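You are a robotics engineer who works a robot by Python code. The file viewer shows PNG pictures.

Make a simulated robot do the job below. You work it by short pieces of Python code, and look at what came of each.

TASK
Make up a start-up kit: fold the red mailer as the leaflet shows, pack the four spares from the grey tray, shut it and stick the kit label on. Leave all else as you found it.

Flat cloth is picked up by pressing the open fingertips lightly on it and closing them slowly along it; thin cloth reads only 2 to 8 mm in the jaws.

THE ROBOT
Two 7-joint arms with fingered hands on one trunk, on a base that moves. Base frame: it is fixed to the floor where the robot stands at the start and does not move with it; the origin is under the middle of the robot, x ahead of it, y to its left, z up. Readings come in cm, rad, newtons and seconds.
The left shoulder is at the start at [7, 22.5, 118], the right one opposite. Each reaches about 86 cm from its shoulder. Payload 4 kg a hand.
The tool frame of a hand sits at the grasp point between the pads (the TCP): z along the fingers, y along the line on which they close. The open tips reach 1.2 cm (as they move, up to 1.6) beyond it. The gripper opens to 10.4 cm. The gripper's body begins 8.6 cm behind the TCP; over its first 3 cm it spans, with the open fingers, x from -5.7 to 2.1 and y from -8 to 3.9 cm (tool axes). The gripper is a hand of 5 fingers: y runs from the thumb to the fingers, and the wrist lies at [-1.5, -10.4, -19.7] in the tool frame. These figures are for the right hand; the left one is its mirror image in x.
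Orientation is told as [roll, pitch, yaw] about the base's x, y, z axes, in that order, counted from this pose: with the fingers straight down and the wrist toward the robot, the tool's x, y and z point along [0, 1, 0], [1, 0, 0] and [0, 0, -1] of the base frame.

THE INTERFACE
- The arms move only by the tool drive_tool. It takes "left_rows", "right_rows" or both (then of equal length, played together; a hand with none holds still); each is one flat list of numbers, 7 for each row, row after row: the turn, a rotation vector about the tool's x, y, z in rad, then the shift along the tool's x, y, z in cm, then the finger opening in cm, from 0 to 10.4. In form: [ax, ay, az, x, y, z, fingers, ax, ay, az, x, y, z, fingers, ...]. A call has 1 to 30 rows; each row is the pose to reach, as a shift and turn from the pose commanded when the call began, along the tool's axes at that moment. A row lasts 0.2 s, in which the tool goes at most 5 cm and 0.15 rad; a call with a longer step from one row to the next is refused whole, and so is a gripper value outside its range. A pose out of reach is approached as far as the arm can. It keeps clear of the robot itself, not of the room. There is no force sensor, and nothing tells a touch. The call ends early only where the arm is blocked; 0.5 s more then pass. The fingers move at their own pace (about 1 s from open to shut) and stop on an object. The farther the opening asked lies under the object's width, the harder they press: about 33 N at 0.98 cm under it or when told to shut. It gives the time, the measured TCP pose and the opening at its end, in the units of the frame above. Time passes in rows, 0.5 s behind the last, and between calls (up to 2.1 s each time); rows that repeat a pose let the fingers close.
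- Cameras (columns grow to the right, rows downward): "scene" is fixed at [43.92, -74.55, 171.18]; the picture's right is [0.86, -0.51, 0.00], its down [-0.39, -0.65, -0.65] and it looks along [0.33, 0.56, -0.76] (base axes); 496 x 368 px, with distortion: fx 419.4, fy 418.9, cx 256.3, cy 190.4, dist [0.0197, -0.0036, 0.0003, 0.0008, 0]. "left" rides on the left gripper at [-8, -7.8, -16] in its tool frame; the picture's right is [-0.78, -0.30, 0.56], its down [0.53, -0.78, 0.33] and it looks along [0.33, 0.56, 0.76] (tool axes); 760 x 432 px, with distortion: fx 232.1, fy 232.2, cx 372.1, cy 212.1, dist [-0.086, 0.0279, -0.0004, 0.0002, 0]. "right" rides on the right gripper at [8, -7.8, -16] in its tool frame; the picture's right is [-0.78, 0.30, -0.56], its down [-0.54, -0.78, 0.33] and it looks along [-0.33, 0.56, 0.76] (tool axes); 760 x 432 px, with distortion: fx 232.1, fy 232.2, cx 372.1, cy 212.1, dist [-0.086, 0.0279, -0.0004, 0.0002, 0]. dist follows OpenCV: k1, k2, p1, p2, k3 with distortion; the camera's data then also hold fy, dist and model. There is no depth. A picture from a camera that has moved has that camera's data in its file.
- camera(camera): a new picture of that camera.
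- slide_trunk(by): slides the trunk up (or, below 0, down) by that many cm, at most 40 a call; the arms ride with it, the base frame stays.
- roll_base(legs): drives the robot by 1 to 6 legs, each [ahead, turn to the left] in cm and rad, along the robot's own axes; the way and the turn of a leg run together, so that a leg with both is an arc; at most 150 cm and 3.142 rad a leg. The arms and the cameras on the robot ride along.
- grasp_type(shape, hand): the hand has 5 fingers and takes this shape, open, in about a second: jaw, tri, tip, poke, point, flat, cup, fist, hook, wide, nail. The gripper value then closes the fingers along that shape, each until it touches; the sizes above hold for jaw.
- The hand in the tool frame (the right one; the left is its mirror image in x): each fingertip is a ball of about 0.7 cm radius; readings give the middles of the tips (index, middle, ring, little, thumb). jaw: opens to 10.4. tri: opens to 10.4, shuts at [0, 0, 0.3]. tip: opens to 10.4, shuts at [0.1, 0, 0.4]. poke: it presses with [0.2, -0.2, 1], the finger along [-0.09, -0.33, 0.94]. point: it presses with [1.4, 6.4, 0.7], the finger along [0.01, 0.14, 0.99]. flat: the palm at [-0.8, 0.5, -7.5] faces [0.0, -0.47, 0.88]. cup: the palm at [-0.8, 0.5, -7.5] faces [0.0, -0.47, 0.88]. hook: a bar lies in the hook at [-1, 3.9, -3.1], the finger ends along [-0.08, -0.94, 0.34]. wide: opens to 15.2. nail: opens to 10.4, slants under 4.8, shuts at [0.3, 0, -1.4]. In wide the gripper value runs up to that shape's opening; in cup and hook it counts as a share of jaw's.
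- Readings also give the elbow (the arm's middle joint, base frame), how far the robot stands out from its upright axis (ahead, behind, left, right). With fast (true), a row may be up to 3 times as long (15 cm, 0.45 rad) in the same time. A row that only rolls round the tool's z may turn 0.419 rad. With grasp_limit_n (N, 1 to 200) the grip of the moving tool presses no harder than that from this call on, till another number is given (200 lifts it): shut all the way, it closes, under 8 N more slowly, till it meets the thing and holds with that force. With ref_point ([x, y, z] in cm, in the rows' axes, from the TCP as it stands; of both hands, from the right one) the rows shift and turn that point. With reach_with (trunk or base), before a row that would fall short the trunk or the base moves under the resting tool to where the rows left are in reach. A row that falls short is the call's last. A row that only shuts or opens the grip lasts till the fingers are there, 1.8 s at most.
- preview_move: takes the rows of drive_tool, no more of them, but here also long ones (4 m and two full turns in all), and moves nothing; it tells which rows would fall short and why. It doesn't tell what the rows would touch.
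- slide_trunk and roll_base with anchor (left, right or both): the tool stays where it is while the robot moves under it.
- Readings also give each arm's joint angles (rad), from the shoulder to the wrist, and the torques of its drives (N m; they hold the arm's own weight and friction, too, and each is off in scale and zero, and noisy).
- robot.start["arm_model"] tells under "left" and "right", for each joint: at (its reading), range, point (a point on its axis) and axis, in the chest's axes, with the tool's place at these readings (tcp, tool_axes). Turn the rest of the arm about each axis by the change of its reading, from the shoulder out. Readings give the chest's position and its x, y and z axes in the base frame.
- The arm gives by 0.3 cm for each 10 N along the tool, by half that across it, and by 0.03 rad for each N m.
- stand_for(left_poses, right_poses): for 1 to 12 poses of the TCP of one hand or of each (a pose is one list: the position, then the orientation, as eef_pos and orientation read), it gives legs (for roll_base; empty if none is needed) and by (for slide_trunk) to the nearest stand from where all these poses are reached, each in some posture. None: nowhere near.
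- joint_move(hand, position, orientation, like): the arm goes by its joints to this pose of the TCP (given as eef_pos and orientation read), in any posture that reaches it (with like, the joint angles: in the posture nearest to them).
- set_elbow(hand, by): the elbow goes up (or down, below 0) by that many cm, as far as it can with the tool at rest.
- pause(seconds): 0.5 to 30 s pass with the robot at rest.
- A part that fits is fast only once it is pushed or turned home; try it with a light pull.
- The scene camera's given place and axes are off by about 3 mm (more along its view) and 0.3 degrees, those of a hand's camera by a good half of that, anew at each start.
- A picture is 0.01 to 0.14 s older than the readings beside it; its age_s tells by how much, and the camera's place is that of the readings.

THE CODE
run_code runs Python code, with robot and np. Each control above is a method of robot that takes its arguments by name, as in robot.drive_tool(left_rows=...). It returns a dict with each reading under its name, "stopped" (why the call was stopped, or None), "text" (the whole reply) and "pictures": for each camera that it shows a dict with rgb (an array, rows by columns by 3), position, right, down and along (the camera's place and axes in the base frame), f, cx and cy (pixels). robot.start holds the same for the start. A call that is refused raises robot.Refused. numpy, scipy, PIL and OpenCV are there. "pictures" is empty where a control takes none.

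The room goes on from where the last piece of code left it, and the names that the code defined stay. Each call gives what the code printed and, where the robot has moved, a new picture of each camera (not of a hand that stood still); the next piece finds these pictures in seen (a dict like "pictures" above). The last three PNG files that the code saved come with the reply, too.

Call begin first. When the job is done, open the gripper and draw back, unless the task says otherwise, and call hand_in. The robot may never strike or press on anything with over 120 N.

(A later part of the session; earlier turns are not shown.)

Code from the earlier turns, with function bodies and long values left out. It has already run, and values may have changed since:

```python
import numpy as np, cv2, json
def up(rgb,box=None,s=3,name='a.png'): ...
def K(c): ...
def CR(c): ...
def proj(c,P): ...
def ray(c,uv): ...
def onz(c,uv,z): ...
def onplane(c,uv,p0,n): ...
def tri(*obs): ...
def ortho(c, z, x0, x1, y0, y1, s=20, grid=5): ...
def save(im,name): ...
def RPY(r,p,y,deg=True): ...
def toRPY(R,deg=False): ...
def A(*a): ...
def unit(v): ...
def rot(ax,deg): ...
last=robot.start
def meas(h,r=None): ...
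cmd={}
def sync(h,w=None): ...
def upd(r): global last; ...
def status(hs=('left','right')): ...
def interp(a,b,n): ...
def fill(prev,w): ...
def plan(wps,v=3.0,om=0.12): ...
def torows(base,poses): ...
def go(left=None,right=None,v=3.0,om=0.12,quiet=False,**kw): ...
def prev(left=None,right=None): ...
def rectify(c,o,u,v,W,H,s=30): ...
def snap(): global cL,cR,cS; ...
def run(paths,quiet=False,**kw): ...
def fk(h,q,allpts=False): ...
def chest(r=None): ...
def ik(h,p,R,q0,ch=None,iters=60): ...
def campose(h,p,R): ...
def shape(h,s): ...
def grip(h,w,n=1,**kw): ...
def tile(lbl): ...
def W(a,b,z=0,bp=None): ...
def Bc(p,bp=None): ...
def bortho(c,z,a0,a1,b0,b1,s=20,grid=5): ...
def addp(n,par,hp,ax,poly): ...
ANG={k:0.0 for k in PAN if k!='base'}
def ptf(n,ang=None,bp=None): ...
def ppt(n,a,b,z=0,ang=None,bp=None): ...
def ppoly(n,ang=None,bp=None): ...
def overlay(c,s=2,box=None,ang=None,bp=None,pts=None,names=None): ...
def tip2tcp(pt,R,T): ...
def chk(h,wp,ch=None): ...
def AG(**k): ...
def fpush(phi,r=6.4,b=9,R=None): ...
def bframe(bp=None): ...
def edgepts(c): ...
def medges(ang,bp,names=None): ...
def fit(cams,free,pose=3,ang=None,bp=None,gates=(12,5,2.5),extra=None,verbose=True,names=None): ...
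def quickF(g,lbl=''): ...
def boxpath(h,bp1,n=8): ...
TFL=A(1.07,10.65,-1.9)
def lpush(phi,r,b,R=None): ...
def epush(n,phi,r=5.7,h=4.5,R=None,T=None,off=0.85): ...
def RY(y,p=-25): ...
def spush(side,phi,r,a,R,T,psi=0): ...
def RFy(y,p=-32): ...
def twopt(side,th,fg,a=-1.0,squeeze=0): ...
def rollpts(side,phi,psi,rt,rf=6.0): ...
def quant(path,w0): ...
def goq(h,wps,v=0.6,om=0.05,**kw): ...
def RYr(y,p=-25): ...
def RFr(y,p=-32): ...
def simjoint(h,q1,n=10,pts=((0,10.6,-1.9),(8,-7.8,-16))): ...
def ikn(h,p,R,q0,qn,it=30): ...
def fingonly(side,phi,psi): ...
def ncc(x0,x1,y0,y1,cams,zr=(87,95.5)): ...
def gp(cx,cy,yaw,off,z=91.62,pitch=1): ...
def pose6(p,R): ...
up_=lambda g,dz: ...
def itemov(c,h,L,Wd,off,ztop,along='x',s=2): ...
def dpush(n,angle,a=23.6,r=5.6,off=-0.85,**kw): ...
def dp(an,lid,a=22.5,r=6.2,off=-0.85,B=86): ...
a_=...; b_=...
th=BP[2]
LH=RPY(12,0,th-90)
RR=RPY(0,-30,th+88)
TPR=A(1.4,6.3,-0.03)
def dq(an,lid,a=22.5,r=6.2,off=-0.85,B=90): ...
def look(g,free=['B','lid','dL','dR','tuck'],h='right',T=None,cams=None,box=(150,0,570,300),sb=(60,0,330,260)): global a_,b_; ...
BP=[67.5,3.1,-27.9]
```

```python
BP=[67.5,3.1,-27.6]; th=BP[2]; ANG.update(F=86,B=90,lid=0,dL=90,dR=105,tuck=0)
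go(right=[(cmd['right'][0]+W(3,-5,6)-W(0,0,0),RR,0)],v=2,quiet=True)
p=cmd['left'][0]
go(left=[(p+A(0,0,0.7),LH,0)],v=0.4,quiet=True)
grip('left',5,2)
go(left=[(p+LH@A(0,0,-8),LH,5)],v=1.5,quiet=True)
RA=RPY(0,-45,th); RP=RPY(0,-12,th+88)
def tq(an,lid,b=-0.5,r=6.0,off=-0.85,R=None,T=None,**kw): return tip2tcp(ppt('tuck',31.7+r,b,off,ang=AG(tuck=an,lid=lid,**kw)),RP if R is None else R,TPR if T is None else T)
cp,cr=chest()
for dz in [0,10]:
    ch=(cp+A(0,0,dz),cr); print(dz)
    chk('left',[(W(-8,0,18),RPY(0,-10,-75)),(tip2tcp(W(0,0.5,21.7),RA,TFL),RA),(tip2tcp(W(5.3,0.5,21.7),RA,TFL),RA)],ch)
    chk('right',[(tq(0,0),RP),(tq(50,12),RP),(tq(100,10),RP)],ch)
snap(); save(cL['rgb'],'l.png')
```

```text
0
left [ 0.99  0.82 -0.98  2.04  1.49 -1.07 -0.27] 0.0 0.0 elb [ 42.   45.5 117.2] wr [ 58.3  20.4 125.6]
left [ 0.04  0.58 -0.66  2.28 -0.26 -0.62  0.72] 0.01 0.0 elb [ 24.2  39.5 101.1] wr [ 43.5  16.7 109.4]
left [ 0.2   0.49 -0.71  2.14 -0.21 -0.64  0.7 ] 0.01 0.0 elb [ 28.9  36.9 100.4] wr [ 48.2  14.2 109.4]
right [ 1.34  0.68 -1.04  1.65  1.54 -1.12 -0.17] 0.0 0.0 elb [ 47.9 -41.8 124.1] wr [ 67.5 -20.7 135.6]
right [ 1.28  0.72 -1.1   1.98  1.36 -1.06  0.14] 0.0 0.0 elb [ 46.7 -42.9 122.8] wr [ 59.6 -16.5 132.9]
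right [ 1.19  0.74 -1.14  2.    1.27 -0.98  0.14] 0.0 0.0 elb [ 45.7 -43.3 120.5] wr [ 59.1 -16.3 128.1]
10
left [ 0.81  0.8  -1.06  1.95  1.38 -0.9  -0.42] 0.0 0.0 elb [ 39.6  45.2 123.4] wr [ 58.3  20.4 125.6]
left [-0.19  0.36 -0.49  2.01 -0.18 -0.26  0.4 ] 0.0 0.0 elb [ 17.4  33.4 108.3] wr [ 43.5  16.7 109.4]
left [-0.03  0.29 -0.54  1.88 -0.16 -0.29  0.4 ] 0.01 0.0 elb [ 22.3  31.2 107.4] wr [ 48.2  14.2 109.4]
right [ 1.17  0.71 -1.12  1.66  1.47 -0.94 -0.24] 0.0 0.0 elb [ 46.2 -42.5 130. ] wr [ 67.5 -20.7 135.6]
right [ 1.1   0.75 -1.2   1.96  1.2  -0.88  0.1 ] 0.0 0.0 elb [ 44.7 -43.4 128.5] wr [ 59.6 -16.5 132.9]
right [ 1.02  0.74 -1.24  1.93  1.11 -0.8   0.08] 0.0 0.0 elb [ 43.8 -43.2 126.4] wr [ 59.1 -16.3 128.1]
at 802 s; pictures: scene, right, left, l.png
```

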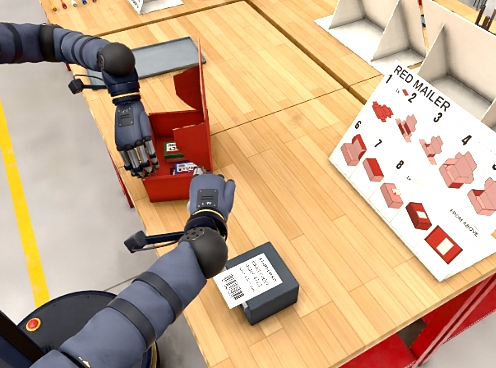

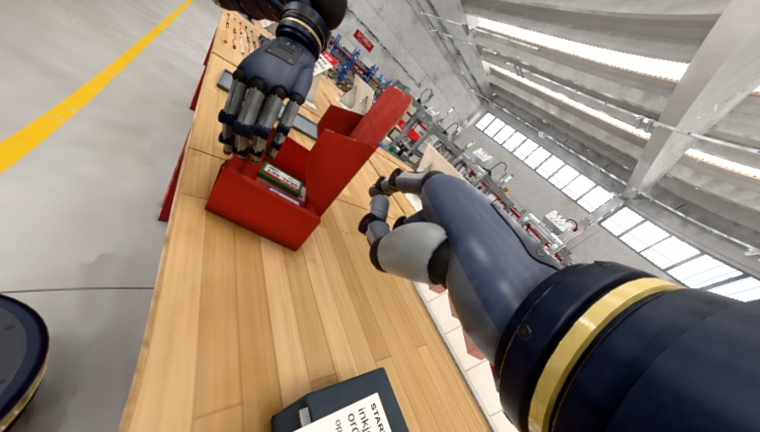

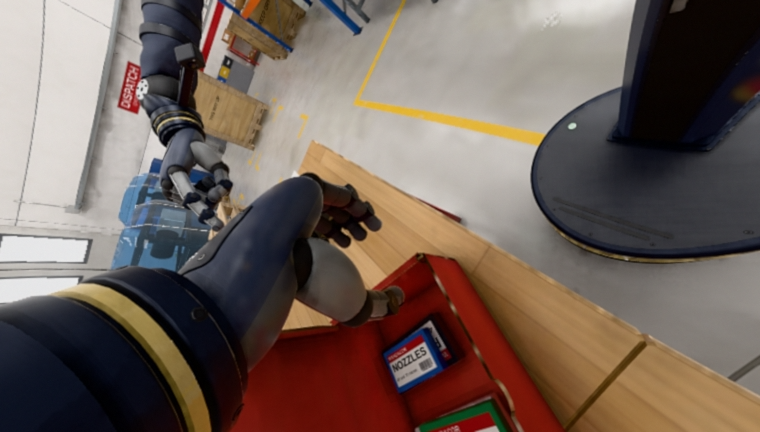

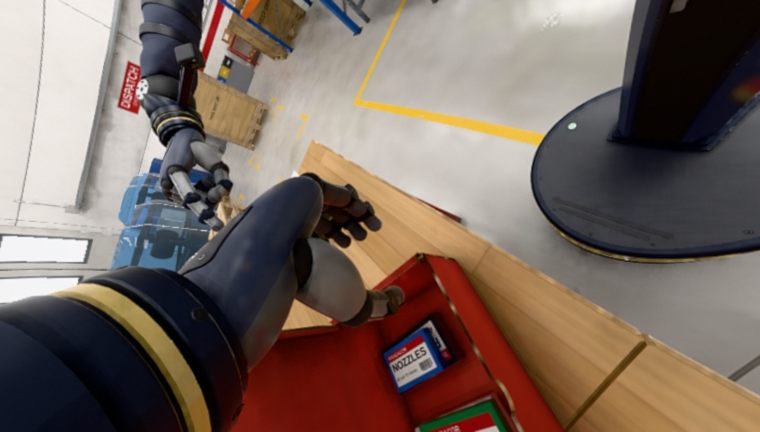

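```python
w=[(W(-9,-6,17),RPY(6,-5,-100),5),(W(-11,1,17),RPY(0,-20,-60),5)]
r=prev(left=w); assert 'every row' in r['text']
go(left=w,v=2.5,quiet=True)
shape('left','flat'); print(last['left_fingertips'],cmd['left'][2],TFL)
wl=[(tip2tcp(W(1,0.5,21.7),RA,TFL),RA,cmd['left'][2])]
r=prev(left=wl); assert 'every row' in r['text']
go(left=wl,v=2)
wr=[(tip2tcp(W(13,-18,28),RP,TPR),RP,0),(tq(0,0,b=-0.5,off=-3.5),RP,0)]
r=prev(right=wr); assert 'every row' in r['text']
go(right=wr,v=2)
look(AG(),h='left',T=TFL,box=(150,0,650,350))
```

```text
every row is in reach
left fingertips at the last pose, as now bent (base frame): [[59.2, 6.1, 107.7], [60.7, 7.0, 107.7], [62.1, 7.9, 108.1], [63.3, 8.9, 109.2], [56.6, 11.8, 105.6]]
[[-1.07, 9.48, -2.23], [1.08, 10.33, -1.67], [3.24, 9.56, -2.09], [5.38, 7.09, -3.22], [-4.56, 5.36, -4.58]] 9.58 [ 1.07 10.65 -1.9 ]
every row is in reach
left fingertips at the last pose, as now bent (base frame): [[66.6, 1.7, 111.1], [68.5, 3.2, 111.3], [68.7, 5.5, 111.0], [67.5, 8.6, 110.0], [60.9, 0.7, 109.8]]
left p [ 62.46   5.06 102.85] rpy [ -0.1 -44.9 -27.7] w 0.02 err [-0.18  0.06  0.02] [ 0.   0.1 -0.2] q [ 0.02  0.52 -0.61  2.26 -0.18 -0.61  0.6 ] elb [23.93, 37.5, 99.95]
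t 807.2 chest [14.6, 0.07, 129.4] base [14.51, 0.02, -0.003]
every row is in reach
right fingertips at the last pose, as now bent (base frame): [[77.6, -2.9, 119.9], [75.8, -11.0, 124.0], [76.9, -12.1, 124.5], [77.9, -12.7, 124.9], [75.6, -5.8, 121.9]]
right p [ 76.01  -8.75 118.45] rpy [ -0.3 -11.7  60.5] w 9.59 err [ 0.37 -0.03 -0.06] [-0.4 -0.1  0. ] q [ 1.39  0.67 -1.09  1.53  1.61 -1.1  -0.27] elb [48.3, -41.59, 125.14]
t 811.1 chest [14.73, 0.04, 129.19] base [14.51, 0.02, -0.003]
fit {'B': '91.1±0.9', 'lid': '-0.5±1.4', 'dL': '90.1±1.5', 'dR': '103.7±0.7', 'tuck': '-0.7±1.1'} [ 66.89   3.95 -23.51] n [139, 509, 783] rms 0.72
at 811 s; pictures: scene, right, left, l.png, s.png
```

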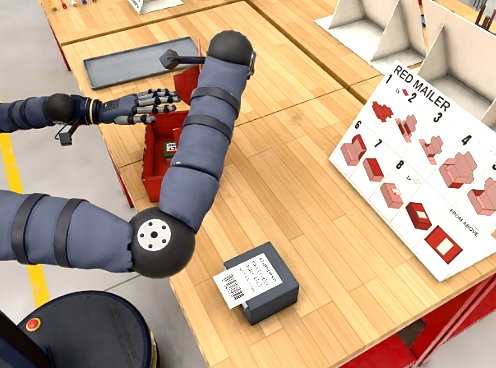

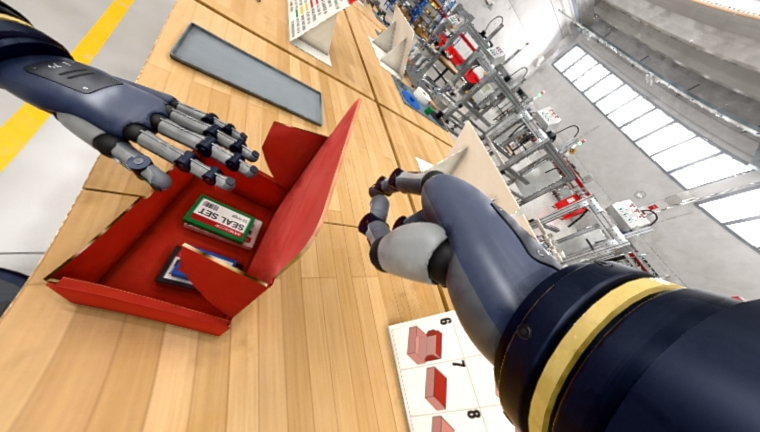

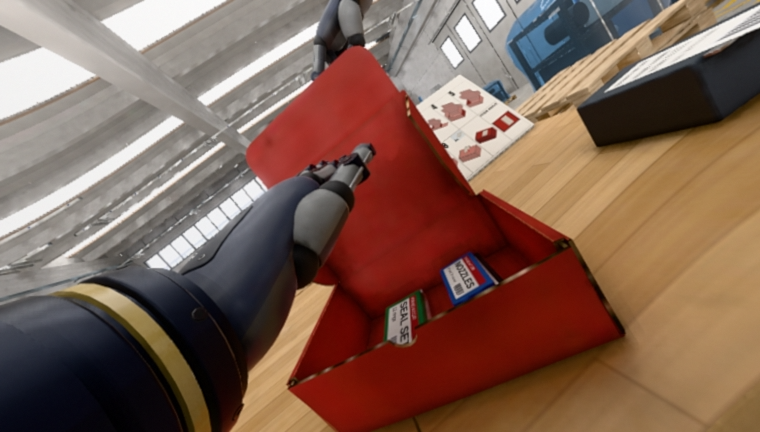

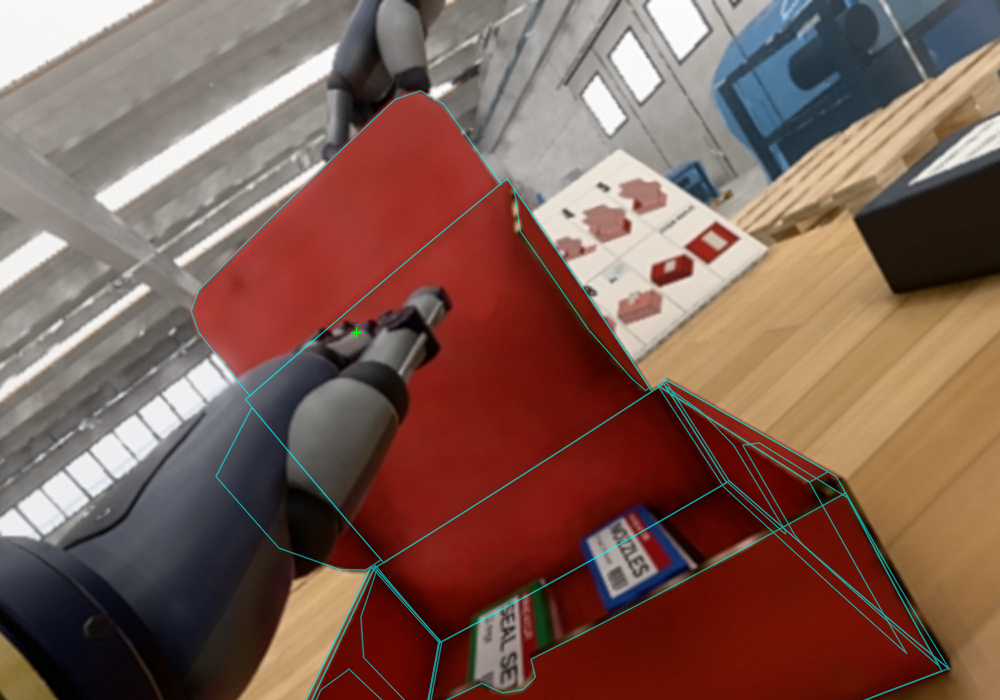

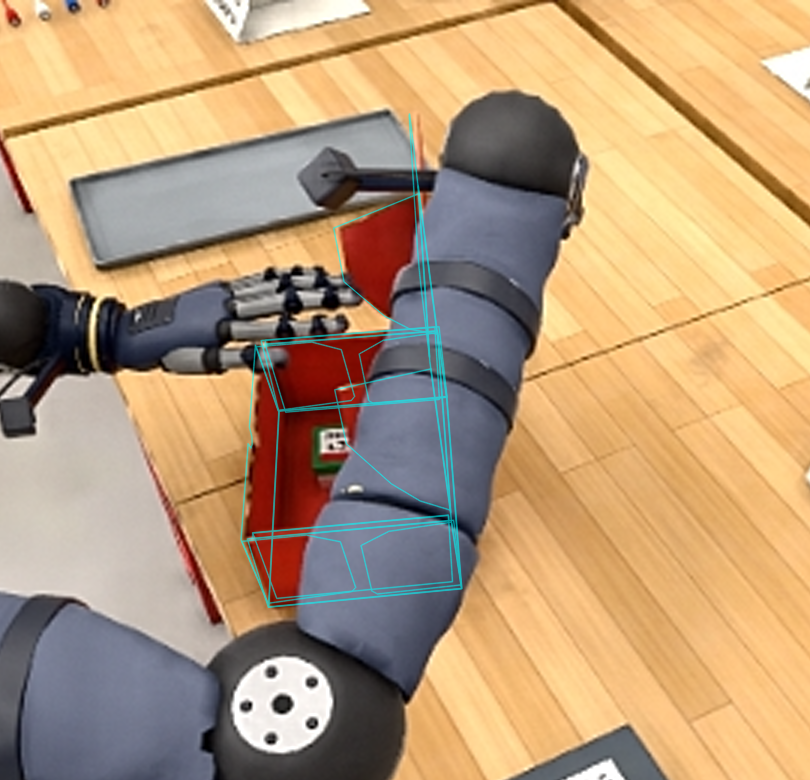

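```python
BP=b_; th=BP[2]; ANG.update(B=90.5,dL=90,dR=104)
RA=RPY(0,-45,th); RP=RPY(0,-12,th+88); wf=cmd['left'][2]
def anv(lid,al=29.6,b=0.0): return tip2tcp(ppt('lid',al,b,0.85,ang=AG(lid=lid)),RA,TFL)
go(left=[(anv(8),RA,wf)],right=[(tq(0,0,b=0,off=-1.6),RP,0)],v=1.0,quiet=True)
go(right=[(tq(an,l,b=0),RP,0) for an,l in [(0,0),(3,8),(12,9),(22,9),(35,9)]],v=0.5)
look(AG(tuck=30,lid=10),h='left',T=TFL,box=(150,0,650,350))
print(last['left_fingertips'],last['right_fingertips']); status(['left'])
```

```text
right p [ 67.6   -3.16 117.38] rpy [ -0.3 -12.   63.6] w 0.0 err [ 0.47 -0.24  0.21] [-0.1 -0.2 -1. ] q [ 1.35  0.69 -1.13  1.86  1.48 -1.05  0.  ] elb [47.71, -41.98, 124.23]
t 817.1 chest [14.7, 0.05, 129.32] base [14.51, 0.02, -0.003]
fit {'B': '86.9±0.9', 'lid': '19.7±1.4', 'dL': '86.2±2.2', 'dR': '104.5±0.6', 'tuck': '19.1±0.6'} [ 68.     3.5  -24.39] n [94, 637, 638] rms 0.95
[[-1.13, 9.31, -2.13], [1.25, 10.55, -1.88], [3.32, 9.75, -2.44], [5.5, 7.62, -3.57], [-4.14, 5.71, -4.65]] [[1.34, 6.44, 0.05], [-0.98, -0.68, -5.63], [-2.54, -1.0, -6.3], [-3.72, -0.98, -6.67], [1.85, 3.08, -2.78]]
left p [ 65.23   3.51 102.47] rpy [ -0.1 -45.1 -23.4] w 0.02 err [-0.24  0.11 -0.13] [-0.1 -0.1  0. ] q [ 0.07  0.38 -0.62  2.18 -0.26 -0.66  0.59] elb [25.29, 33.73, 98.4]
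t 817.1 chest [14.7, 0.05, 129.32] base [14.51, 0.02, -0.003]
at 817 s; pictures: scene, right, left, l.png, s.png
```

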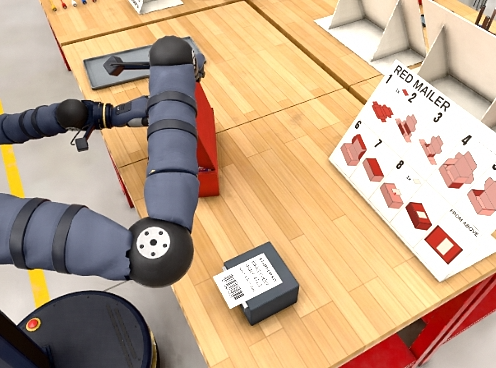

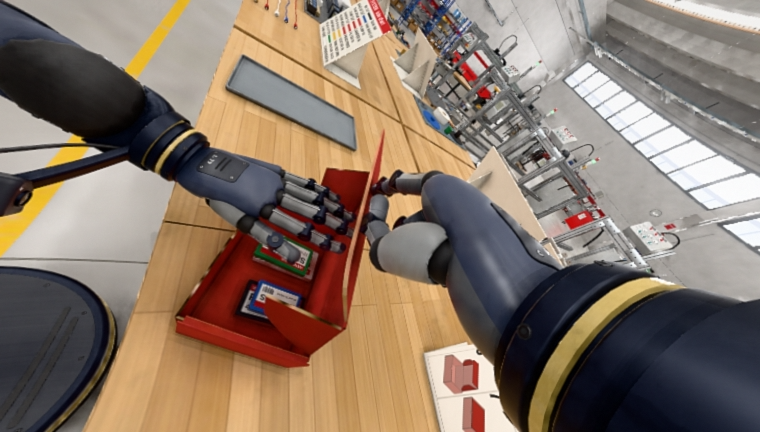

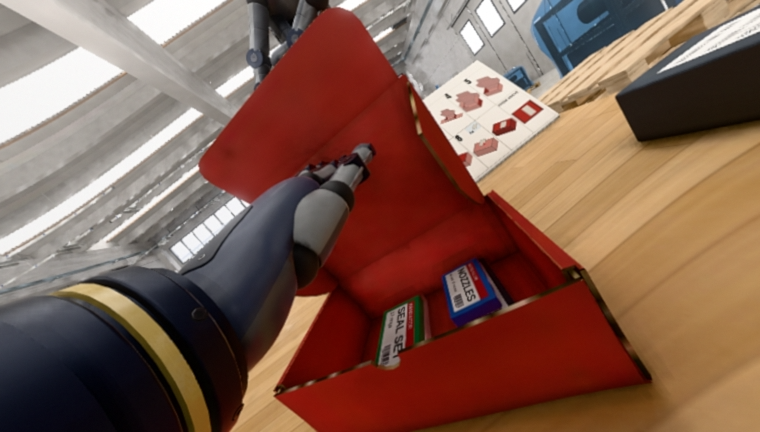

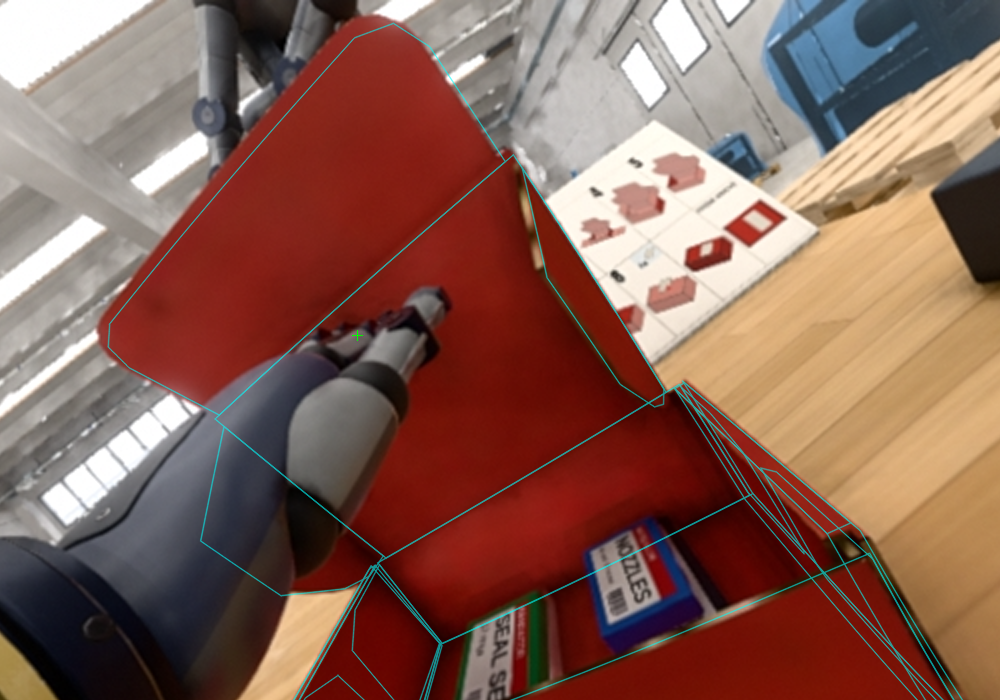

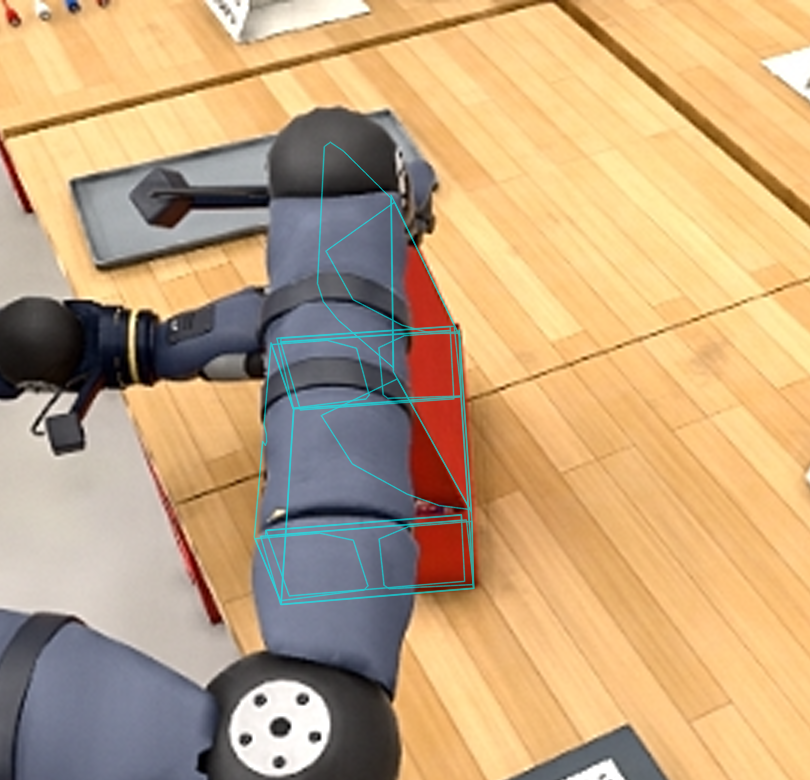

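```python
BP=b_; ANG.update(B=a_['B'],lid=a_['lid'],tuck=a_['tuck'])
C=ppt('lid',31.7,0,0); print('crease',Bc(C))
p,R=meas('left'); print('anvil',Bc(p+R@A(*last['left_fingertips'][1])))
p,R=meas('right'); tp=p+R@A(*last['right_fingertips'][0]); print('pusher',Bc(tp),Bc(cmd['right'][0]+RP@TPR))
Cb=Bc(C)
def arc(psi,r,dz=0,off=0.85,C_=None):
    c=Cb if C_ is None else C_; s,co=np.sin(np.radians(psi)),np.cos(np.radians(psi))
    return W(c[0]-r*s+off*co,0,c[2]+r*co+off*s+dz)
for psi in [35,40,45,55]: print(psi,Bc(arc(psi,6.2)))
```

```text
crease [ 4.01977357e+00 -2.22044605e-15  2.31917166e+01]
anvil [ 3.56718817  0.22858212 21.26737867]
pusher [ 1.26750837  0.12542777 28.66071706] [ 5.72847844e-01 -1.96645215e-02  2.85123902e+01]
35 [ 1.15987890e+00 -6.10622664e-16  2.87579992e+01]
40 [ 6.85628168e-01 -3.88578059e-16  2.84875616e+01]
45 [2.36752293e-01 6.10622664e-16 2.81768194e+01]
55 [-5.71429132e-01  7.21644966e-16  2.74441697e+01]
at 817 s; pictures: none, as the robot has not moved
```

```python
pa=cmd['left'][0].copy()
go(left=[(pa+A(0,0,-0.4),RA,wf),(pa+A(0,0,-0.5),RA,wf),(pa+A(0,0,-0.6),RA,wf)],
   right=[(tip2tcp(arc(ps,6.2,dz),RP,TPR),RP,0) for ps,dz in [(43,-0.4),(52,-0.5),(62,-0.5)]],v=0.4)
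look(AG(tuck=40,lid=20),h='left',T=TFL,box=(150,0,650,350))
print(last['left_fingertips'],last['right_fingertips']); save(overlay(cR,1.5,(150,50,550,400),a_,b_),'r.png')
```

```text
left p [ 65.37   3.51 102.03] rpy [ -0.2 -45.3 -23.3] w 0.02 err [-0.1   0.11  0.03] [-0.2 -0.2  0.1] q [ 0.05  0.37 -0.62  2.16 -0.28 -0.64  0.59] elb [24.78, 33.82, 98.3]
right p [ 65.97  -2.34 115.28] rpy [ -0.1 -12.5  63.7] w 9.62 err [ 0.32 -0.12  0.27] [ 0.4 -0.3 -0.8] q [ 1.31  0.7  -1.14  1.92  1.42 -1.01  0.05] elb [47.1, -42.07, 123.34]
t 819.0 chest [14.66, 0.07, 129.32] base [14.51, 0.02, -0.003]
fit {'B': '87.9±0.6', 'lid': '20.3±1.0', 'dL': '90.6±3.0', 'dR': '102.4±0.6', 'tuck': '40.4±0.7'} [ 68.23   3.41 -24.86] n [98, 791, 744] rms 0.81
[[-1.13, 9.31, -2.13], [1.09, 10.66, -2.04], [3.32, 9.75, -2.44], [5.5, 7.62, -3.57], [-4.14, 5.71, -4.65]] [[1.43, 6.34, -0.16], [-0.98, -0.68, -5.63], [-2.54, -1.0, -6.3], [-3.72, -0.98, -6.67], [1.85, 3.08, -2.78]]
at 819 s; pictures: scene, right, left, l.png, s.png, r.png
```

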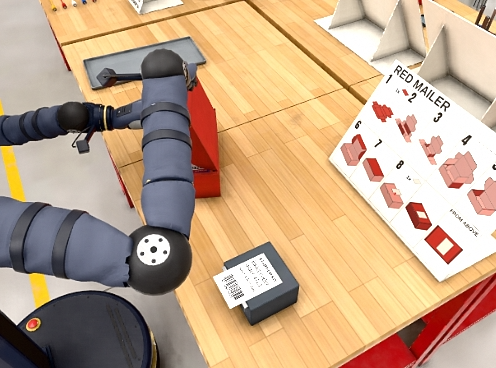

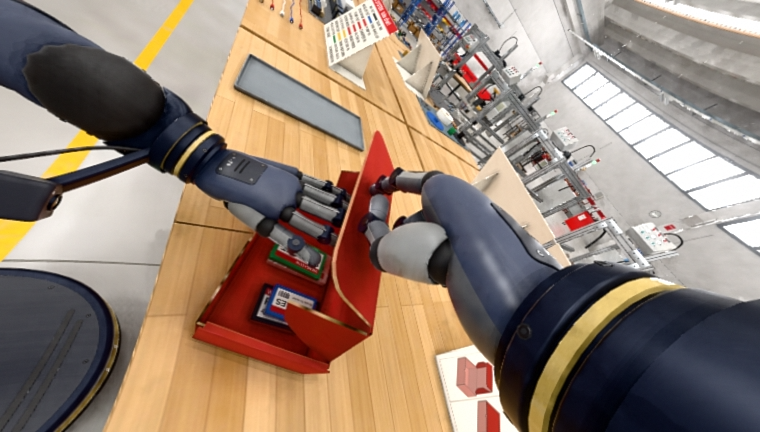

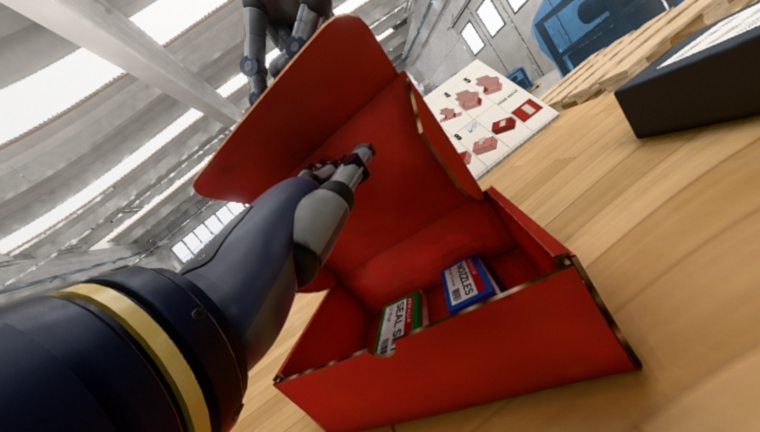

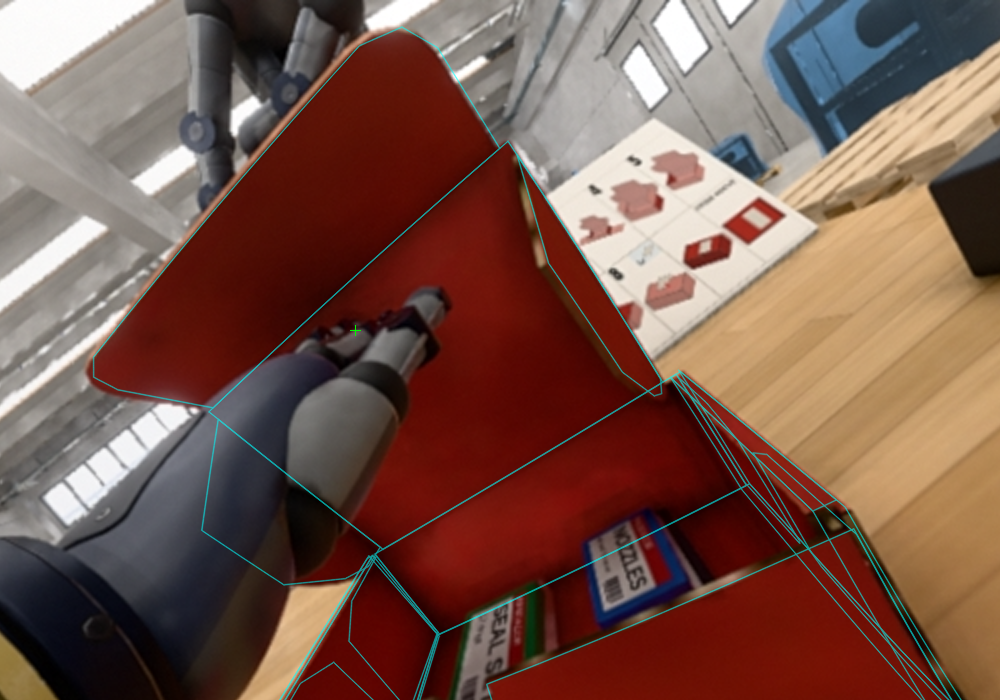

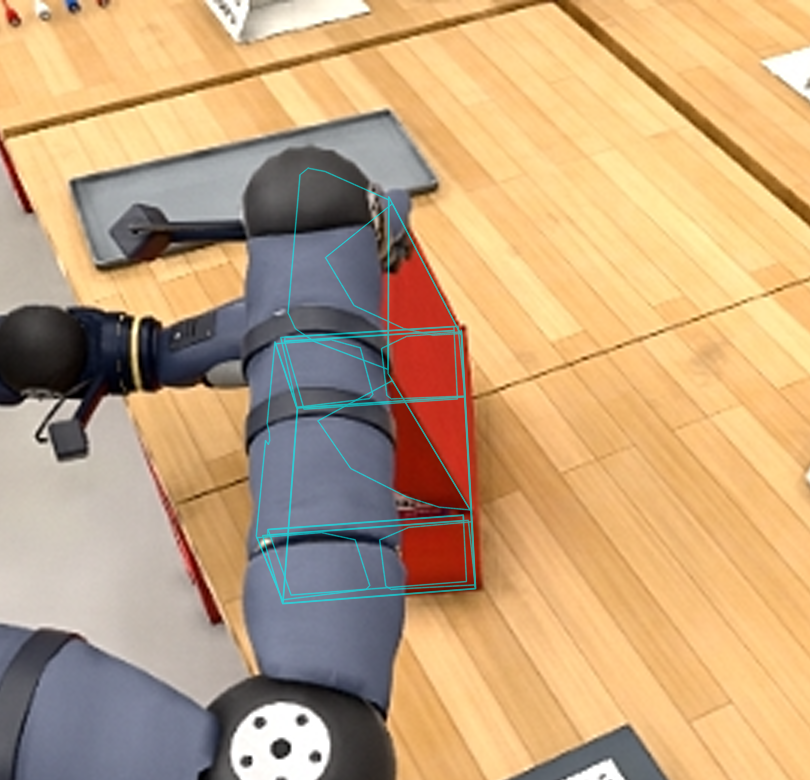

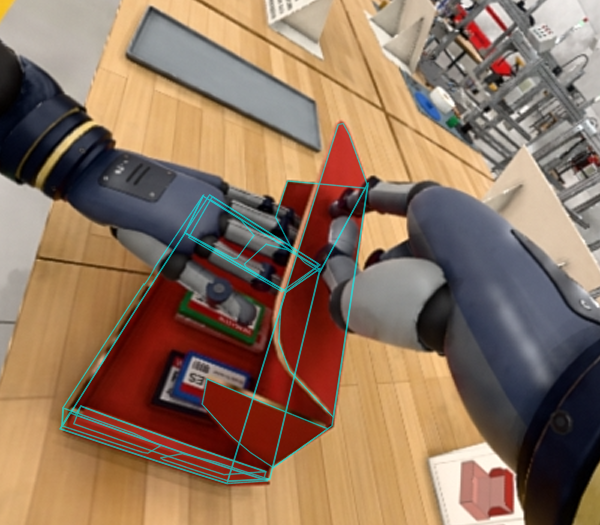

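```python
BP=b_; ANG.update(B=a_['B'],lid=a_['lid'])
Cb=Bc(ppt('lid',31.7,0,0)); print(Cb)
go(right=[(tip2tcp(arc(ps,6.1,dz),RP,TPR),RP,0) for ps,dz in [(70,-0.4),(80,-0.3),(90,-0.2),(98,-0.2),(106,-0.2)]],v=0.45)
look(AG(tuck=86,lid=20),h='left',T=TFL,box=(150,0,650,350))
print(last['left_fingertips'],last['right_fingertips']); save(overlay(cR,1.5,(150,50,550,400),a_,b_),'r.png')
```

```text
[3.47774731e+00 1.11022302e-15 2.30736272e+01]
right p [ 64.65  -1.65 111.11] rpy [ -0.1 -12.4  64.3] w 0.02 err [ 0.18 -0.    0.44] [ 0.3 -0.3 -0.2] q [ 1.23  0.71 -1.18  1.97  1.32 -0.95  0.08] elb [46.63, -42.77, 121.01]
t 822.1 chest [14.45, 0.04, 129.24] base [14.51, 0.02, -0.003]
fit {'B': '93.2±1.1', 'lid': '13.5±1.7', 'dL': '95.5±2.4', 'dR': '102.9±0.9', 'tuck': '85.5±1.4'} [ 68.58   3.17 -24.79] n [140, 523, 467] rms 0.76
[[-1.13, 9.31, -2.13], [1.09, 10.71, -1.91], [3.32, 9.75, -2.44], [5.5, 7.62, -3.57], [-4.14, 5.71, -4.65]] [[1.38, 6.31, -0.02], [-0.98, -0.68, -5.63], [-2.54, -1.0, -6.3], [-3.72, -0.98, -6.67], [1.85, 3.08, -2.78]]
at 822 s; pictures: scene, right, l.png, s.png, r.png
```

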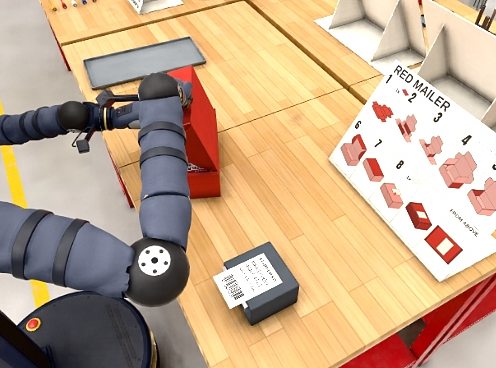

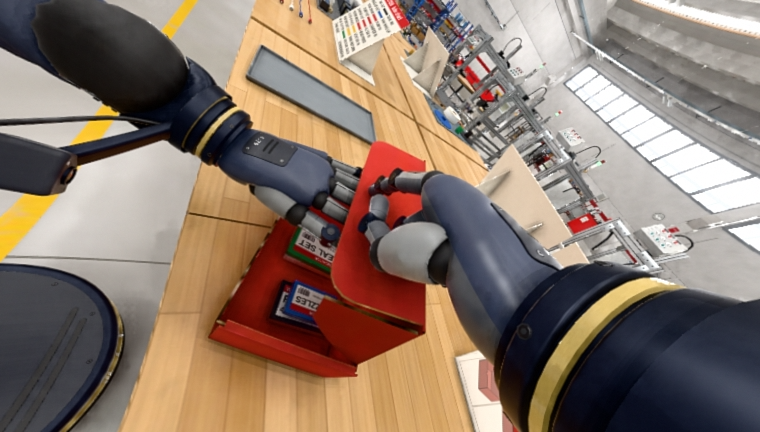

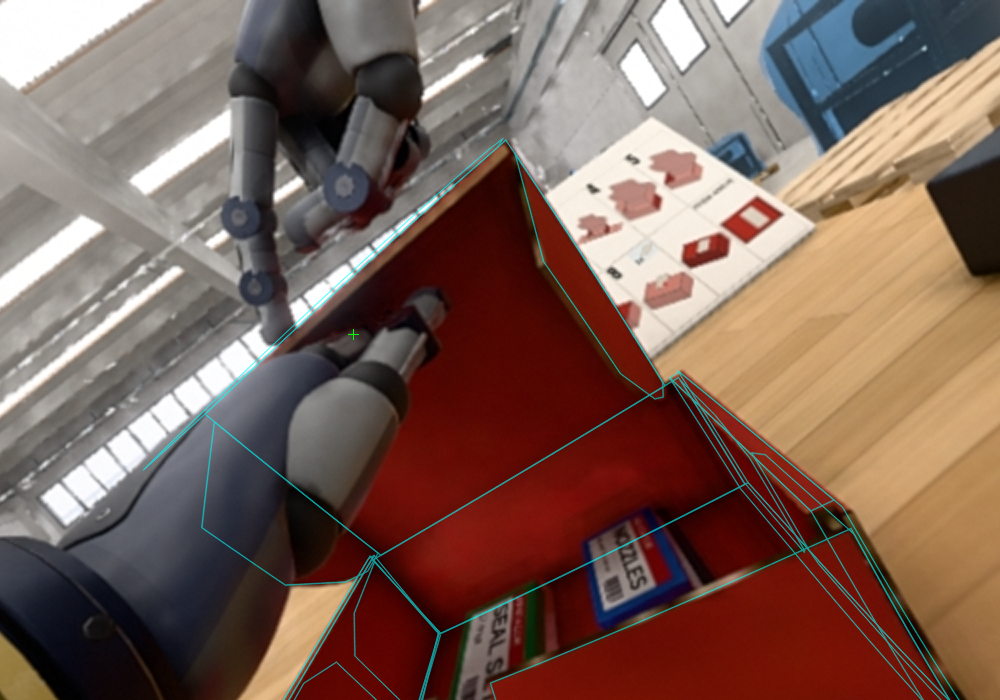

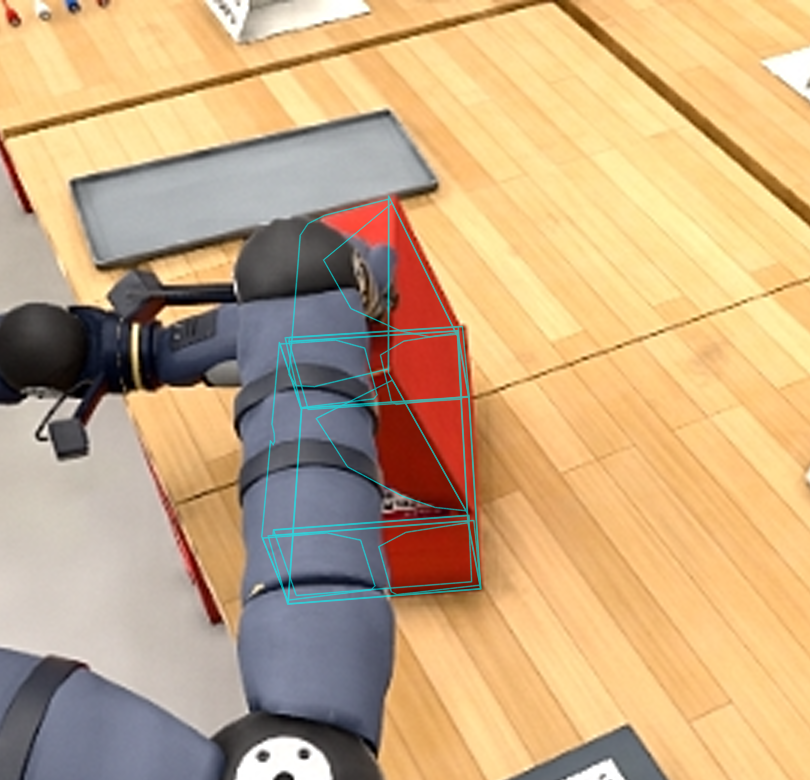

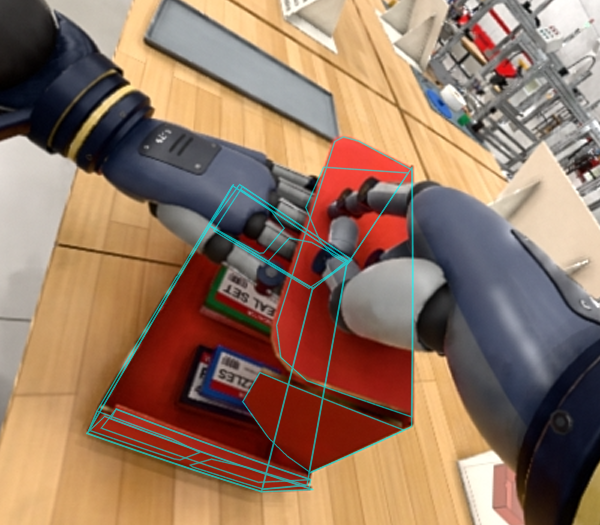

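```python
BP=[68.5,3.2,-24.8]; th=BP[2]; ANG.update(B=90,lid=17,tuck=85,dL=91,dR=103)
p=cmd['left'][0]
go(left=[(p+W(-3,0,-0.8)-W(0,0,0),RA,wf),(p+W(-9,0,-2.0)-W(0,0,0),RA,wf),(p+W(-13,6,-2.0)-W(0,0,0),RA,wf)],v=1.0,quiet=True)
p,R=meas('right'); print(Bc(p+R@A(*last['right_fingertips'][0])))
for l,t in [(17,87),(25,78),(33,73),(40,71)]: print(Bc(tq(t,l,b=0,r=6.0)+RP@TPR))
go(right=[(tq(t,l,b=0,r=6.0),RP,0) for l,t in [(25,79),(33,74)]],v=0.45)
look(AG(tuck=72,lid=33),h='left',T=TFL,box=(150,0,650,350))
save(overlay(cR,1.5,(150,50,550,400),a_,b_),'r.png')
```

```text
[-2.91541183 -0.04878736 22.08048429]
[-2.55916939e+00  2.22044605e-15  2.25459437e+01]
[-4.58801184e+00 -1.11022302e-15  2.18762789e+01]
[-6.44376697e+00  3.10862447e-15  2.05126421e+01]
[-7.86930327e+00  1.33226763e-15  1.88670245e+01]
right p [ 61.59  -0.42 109.21] rpy [ -0.2 -12.   64.3] w 9.6 err [ 0.31 -0.16  0.14] [-0.1 -0.1 -0.2] q [ 1.18  0.71 -1.21  2.07  1.2  -0.95  0.2 ] elb [46.26, -42.46, 119.87]
t 828.6 chest [14.56, 0.09, 129.4] base [14.51, 0.02, -0.003]
fit {'B': '90.2±0.9', 'lid': '27.3±1.3', 'dL': '91.8±2.8', 'dR': '102.9±0.8', 'tuck': '80.4±1.6'} [ 68.43   3.25 -24.98] n [170, 246, 642] rms 0.81
at 829 s; pictures: scene, right, left, l.png, s.png, r.png
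```

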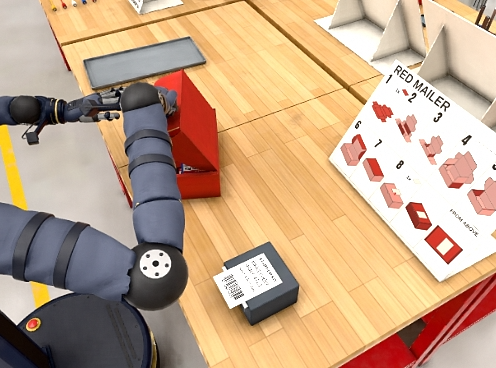

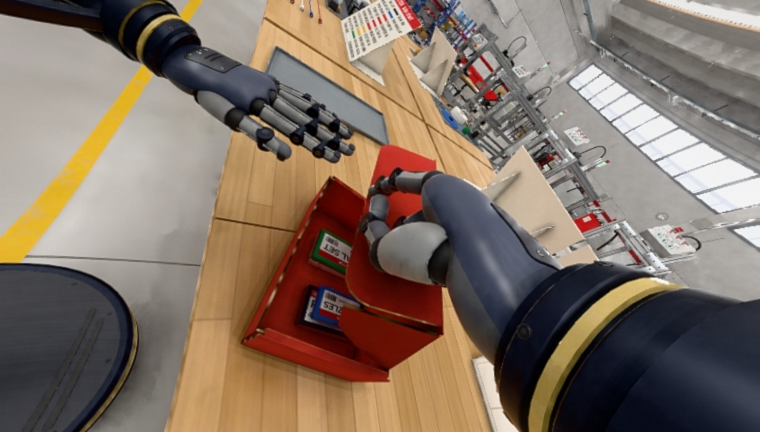

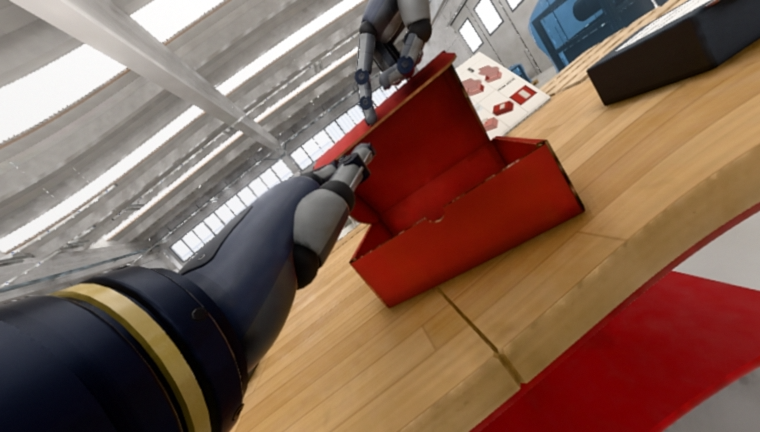

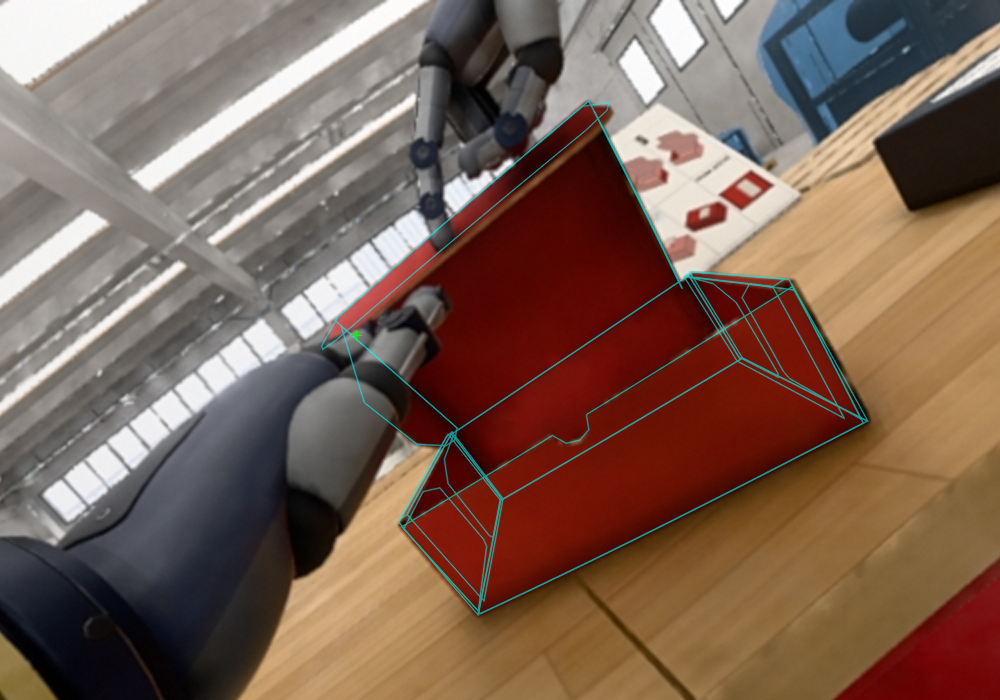

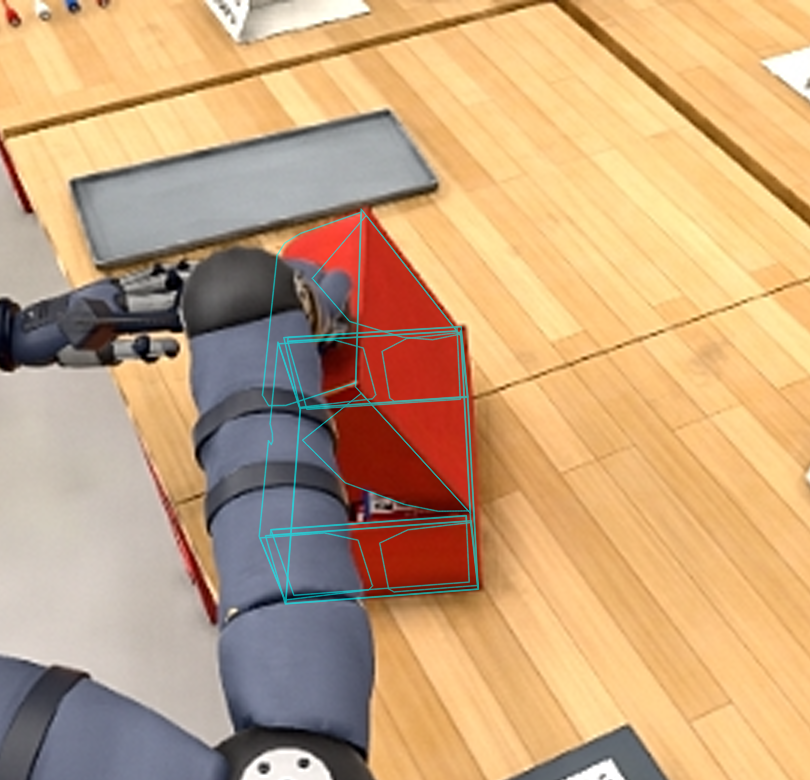

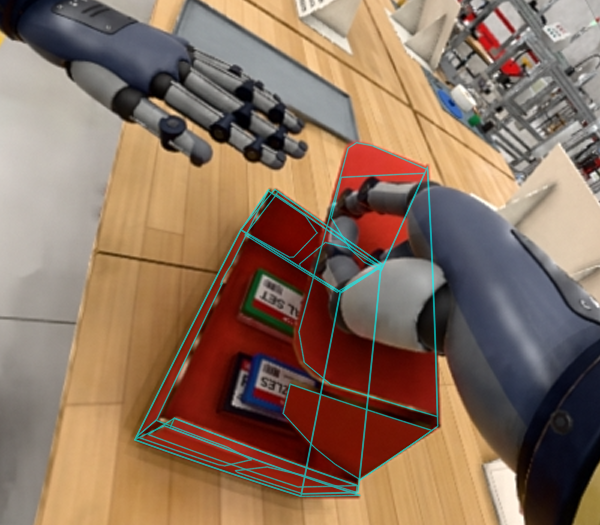

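```python
BP=b_; ANG.update(lid=27,tuck=80)
Rv=RPY(0,-28,th-50)
pv=tip2tcp(W(0,17,15),Rv,TFL)
w=[(tip2tcp(W(-8,15,18),RPY(0,-38,th-25),TFL),RPY(0,-38,th-25),wf),(pv,Rv,wf)]
r=prev(left=w); assert 'every row' in r['text']
go(left=w,v=2,quiet=True)
snap()
uv=proj(cL,ppt('dL',18,14,0))[0]; print(uv)
x,y=uv.astype(int)
up(cL['rgb'],(x-90,y-90,x+90,y+70),6,'a.png')
save(overlay(cL,6,(x-90,y-90,x+90,y+70),ANG,BP),'b.png')
```

```text
every row is in reach
left fingertips at the last pose, as now bent (base frame): [[73.1, 19.4, 104.4], [75.5, 18.9, 104.5], [77.4, 20.3, 105.0], [78.9, 23.3, 105.0], [69.1, 22.9, 105.1]]
[368.92346121 179.91919593]
at 832 s; pictures: scene, left, a.png, b.png
```

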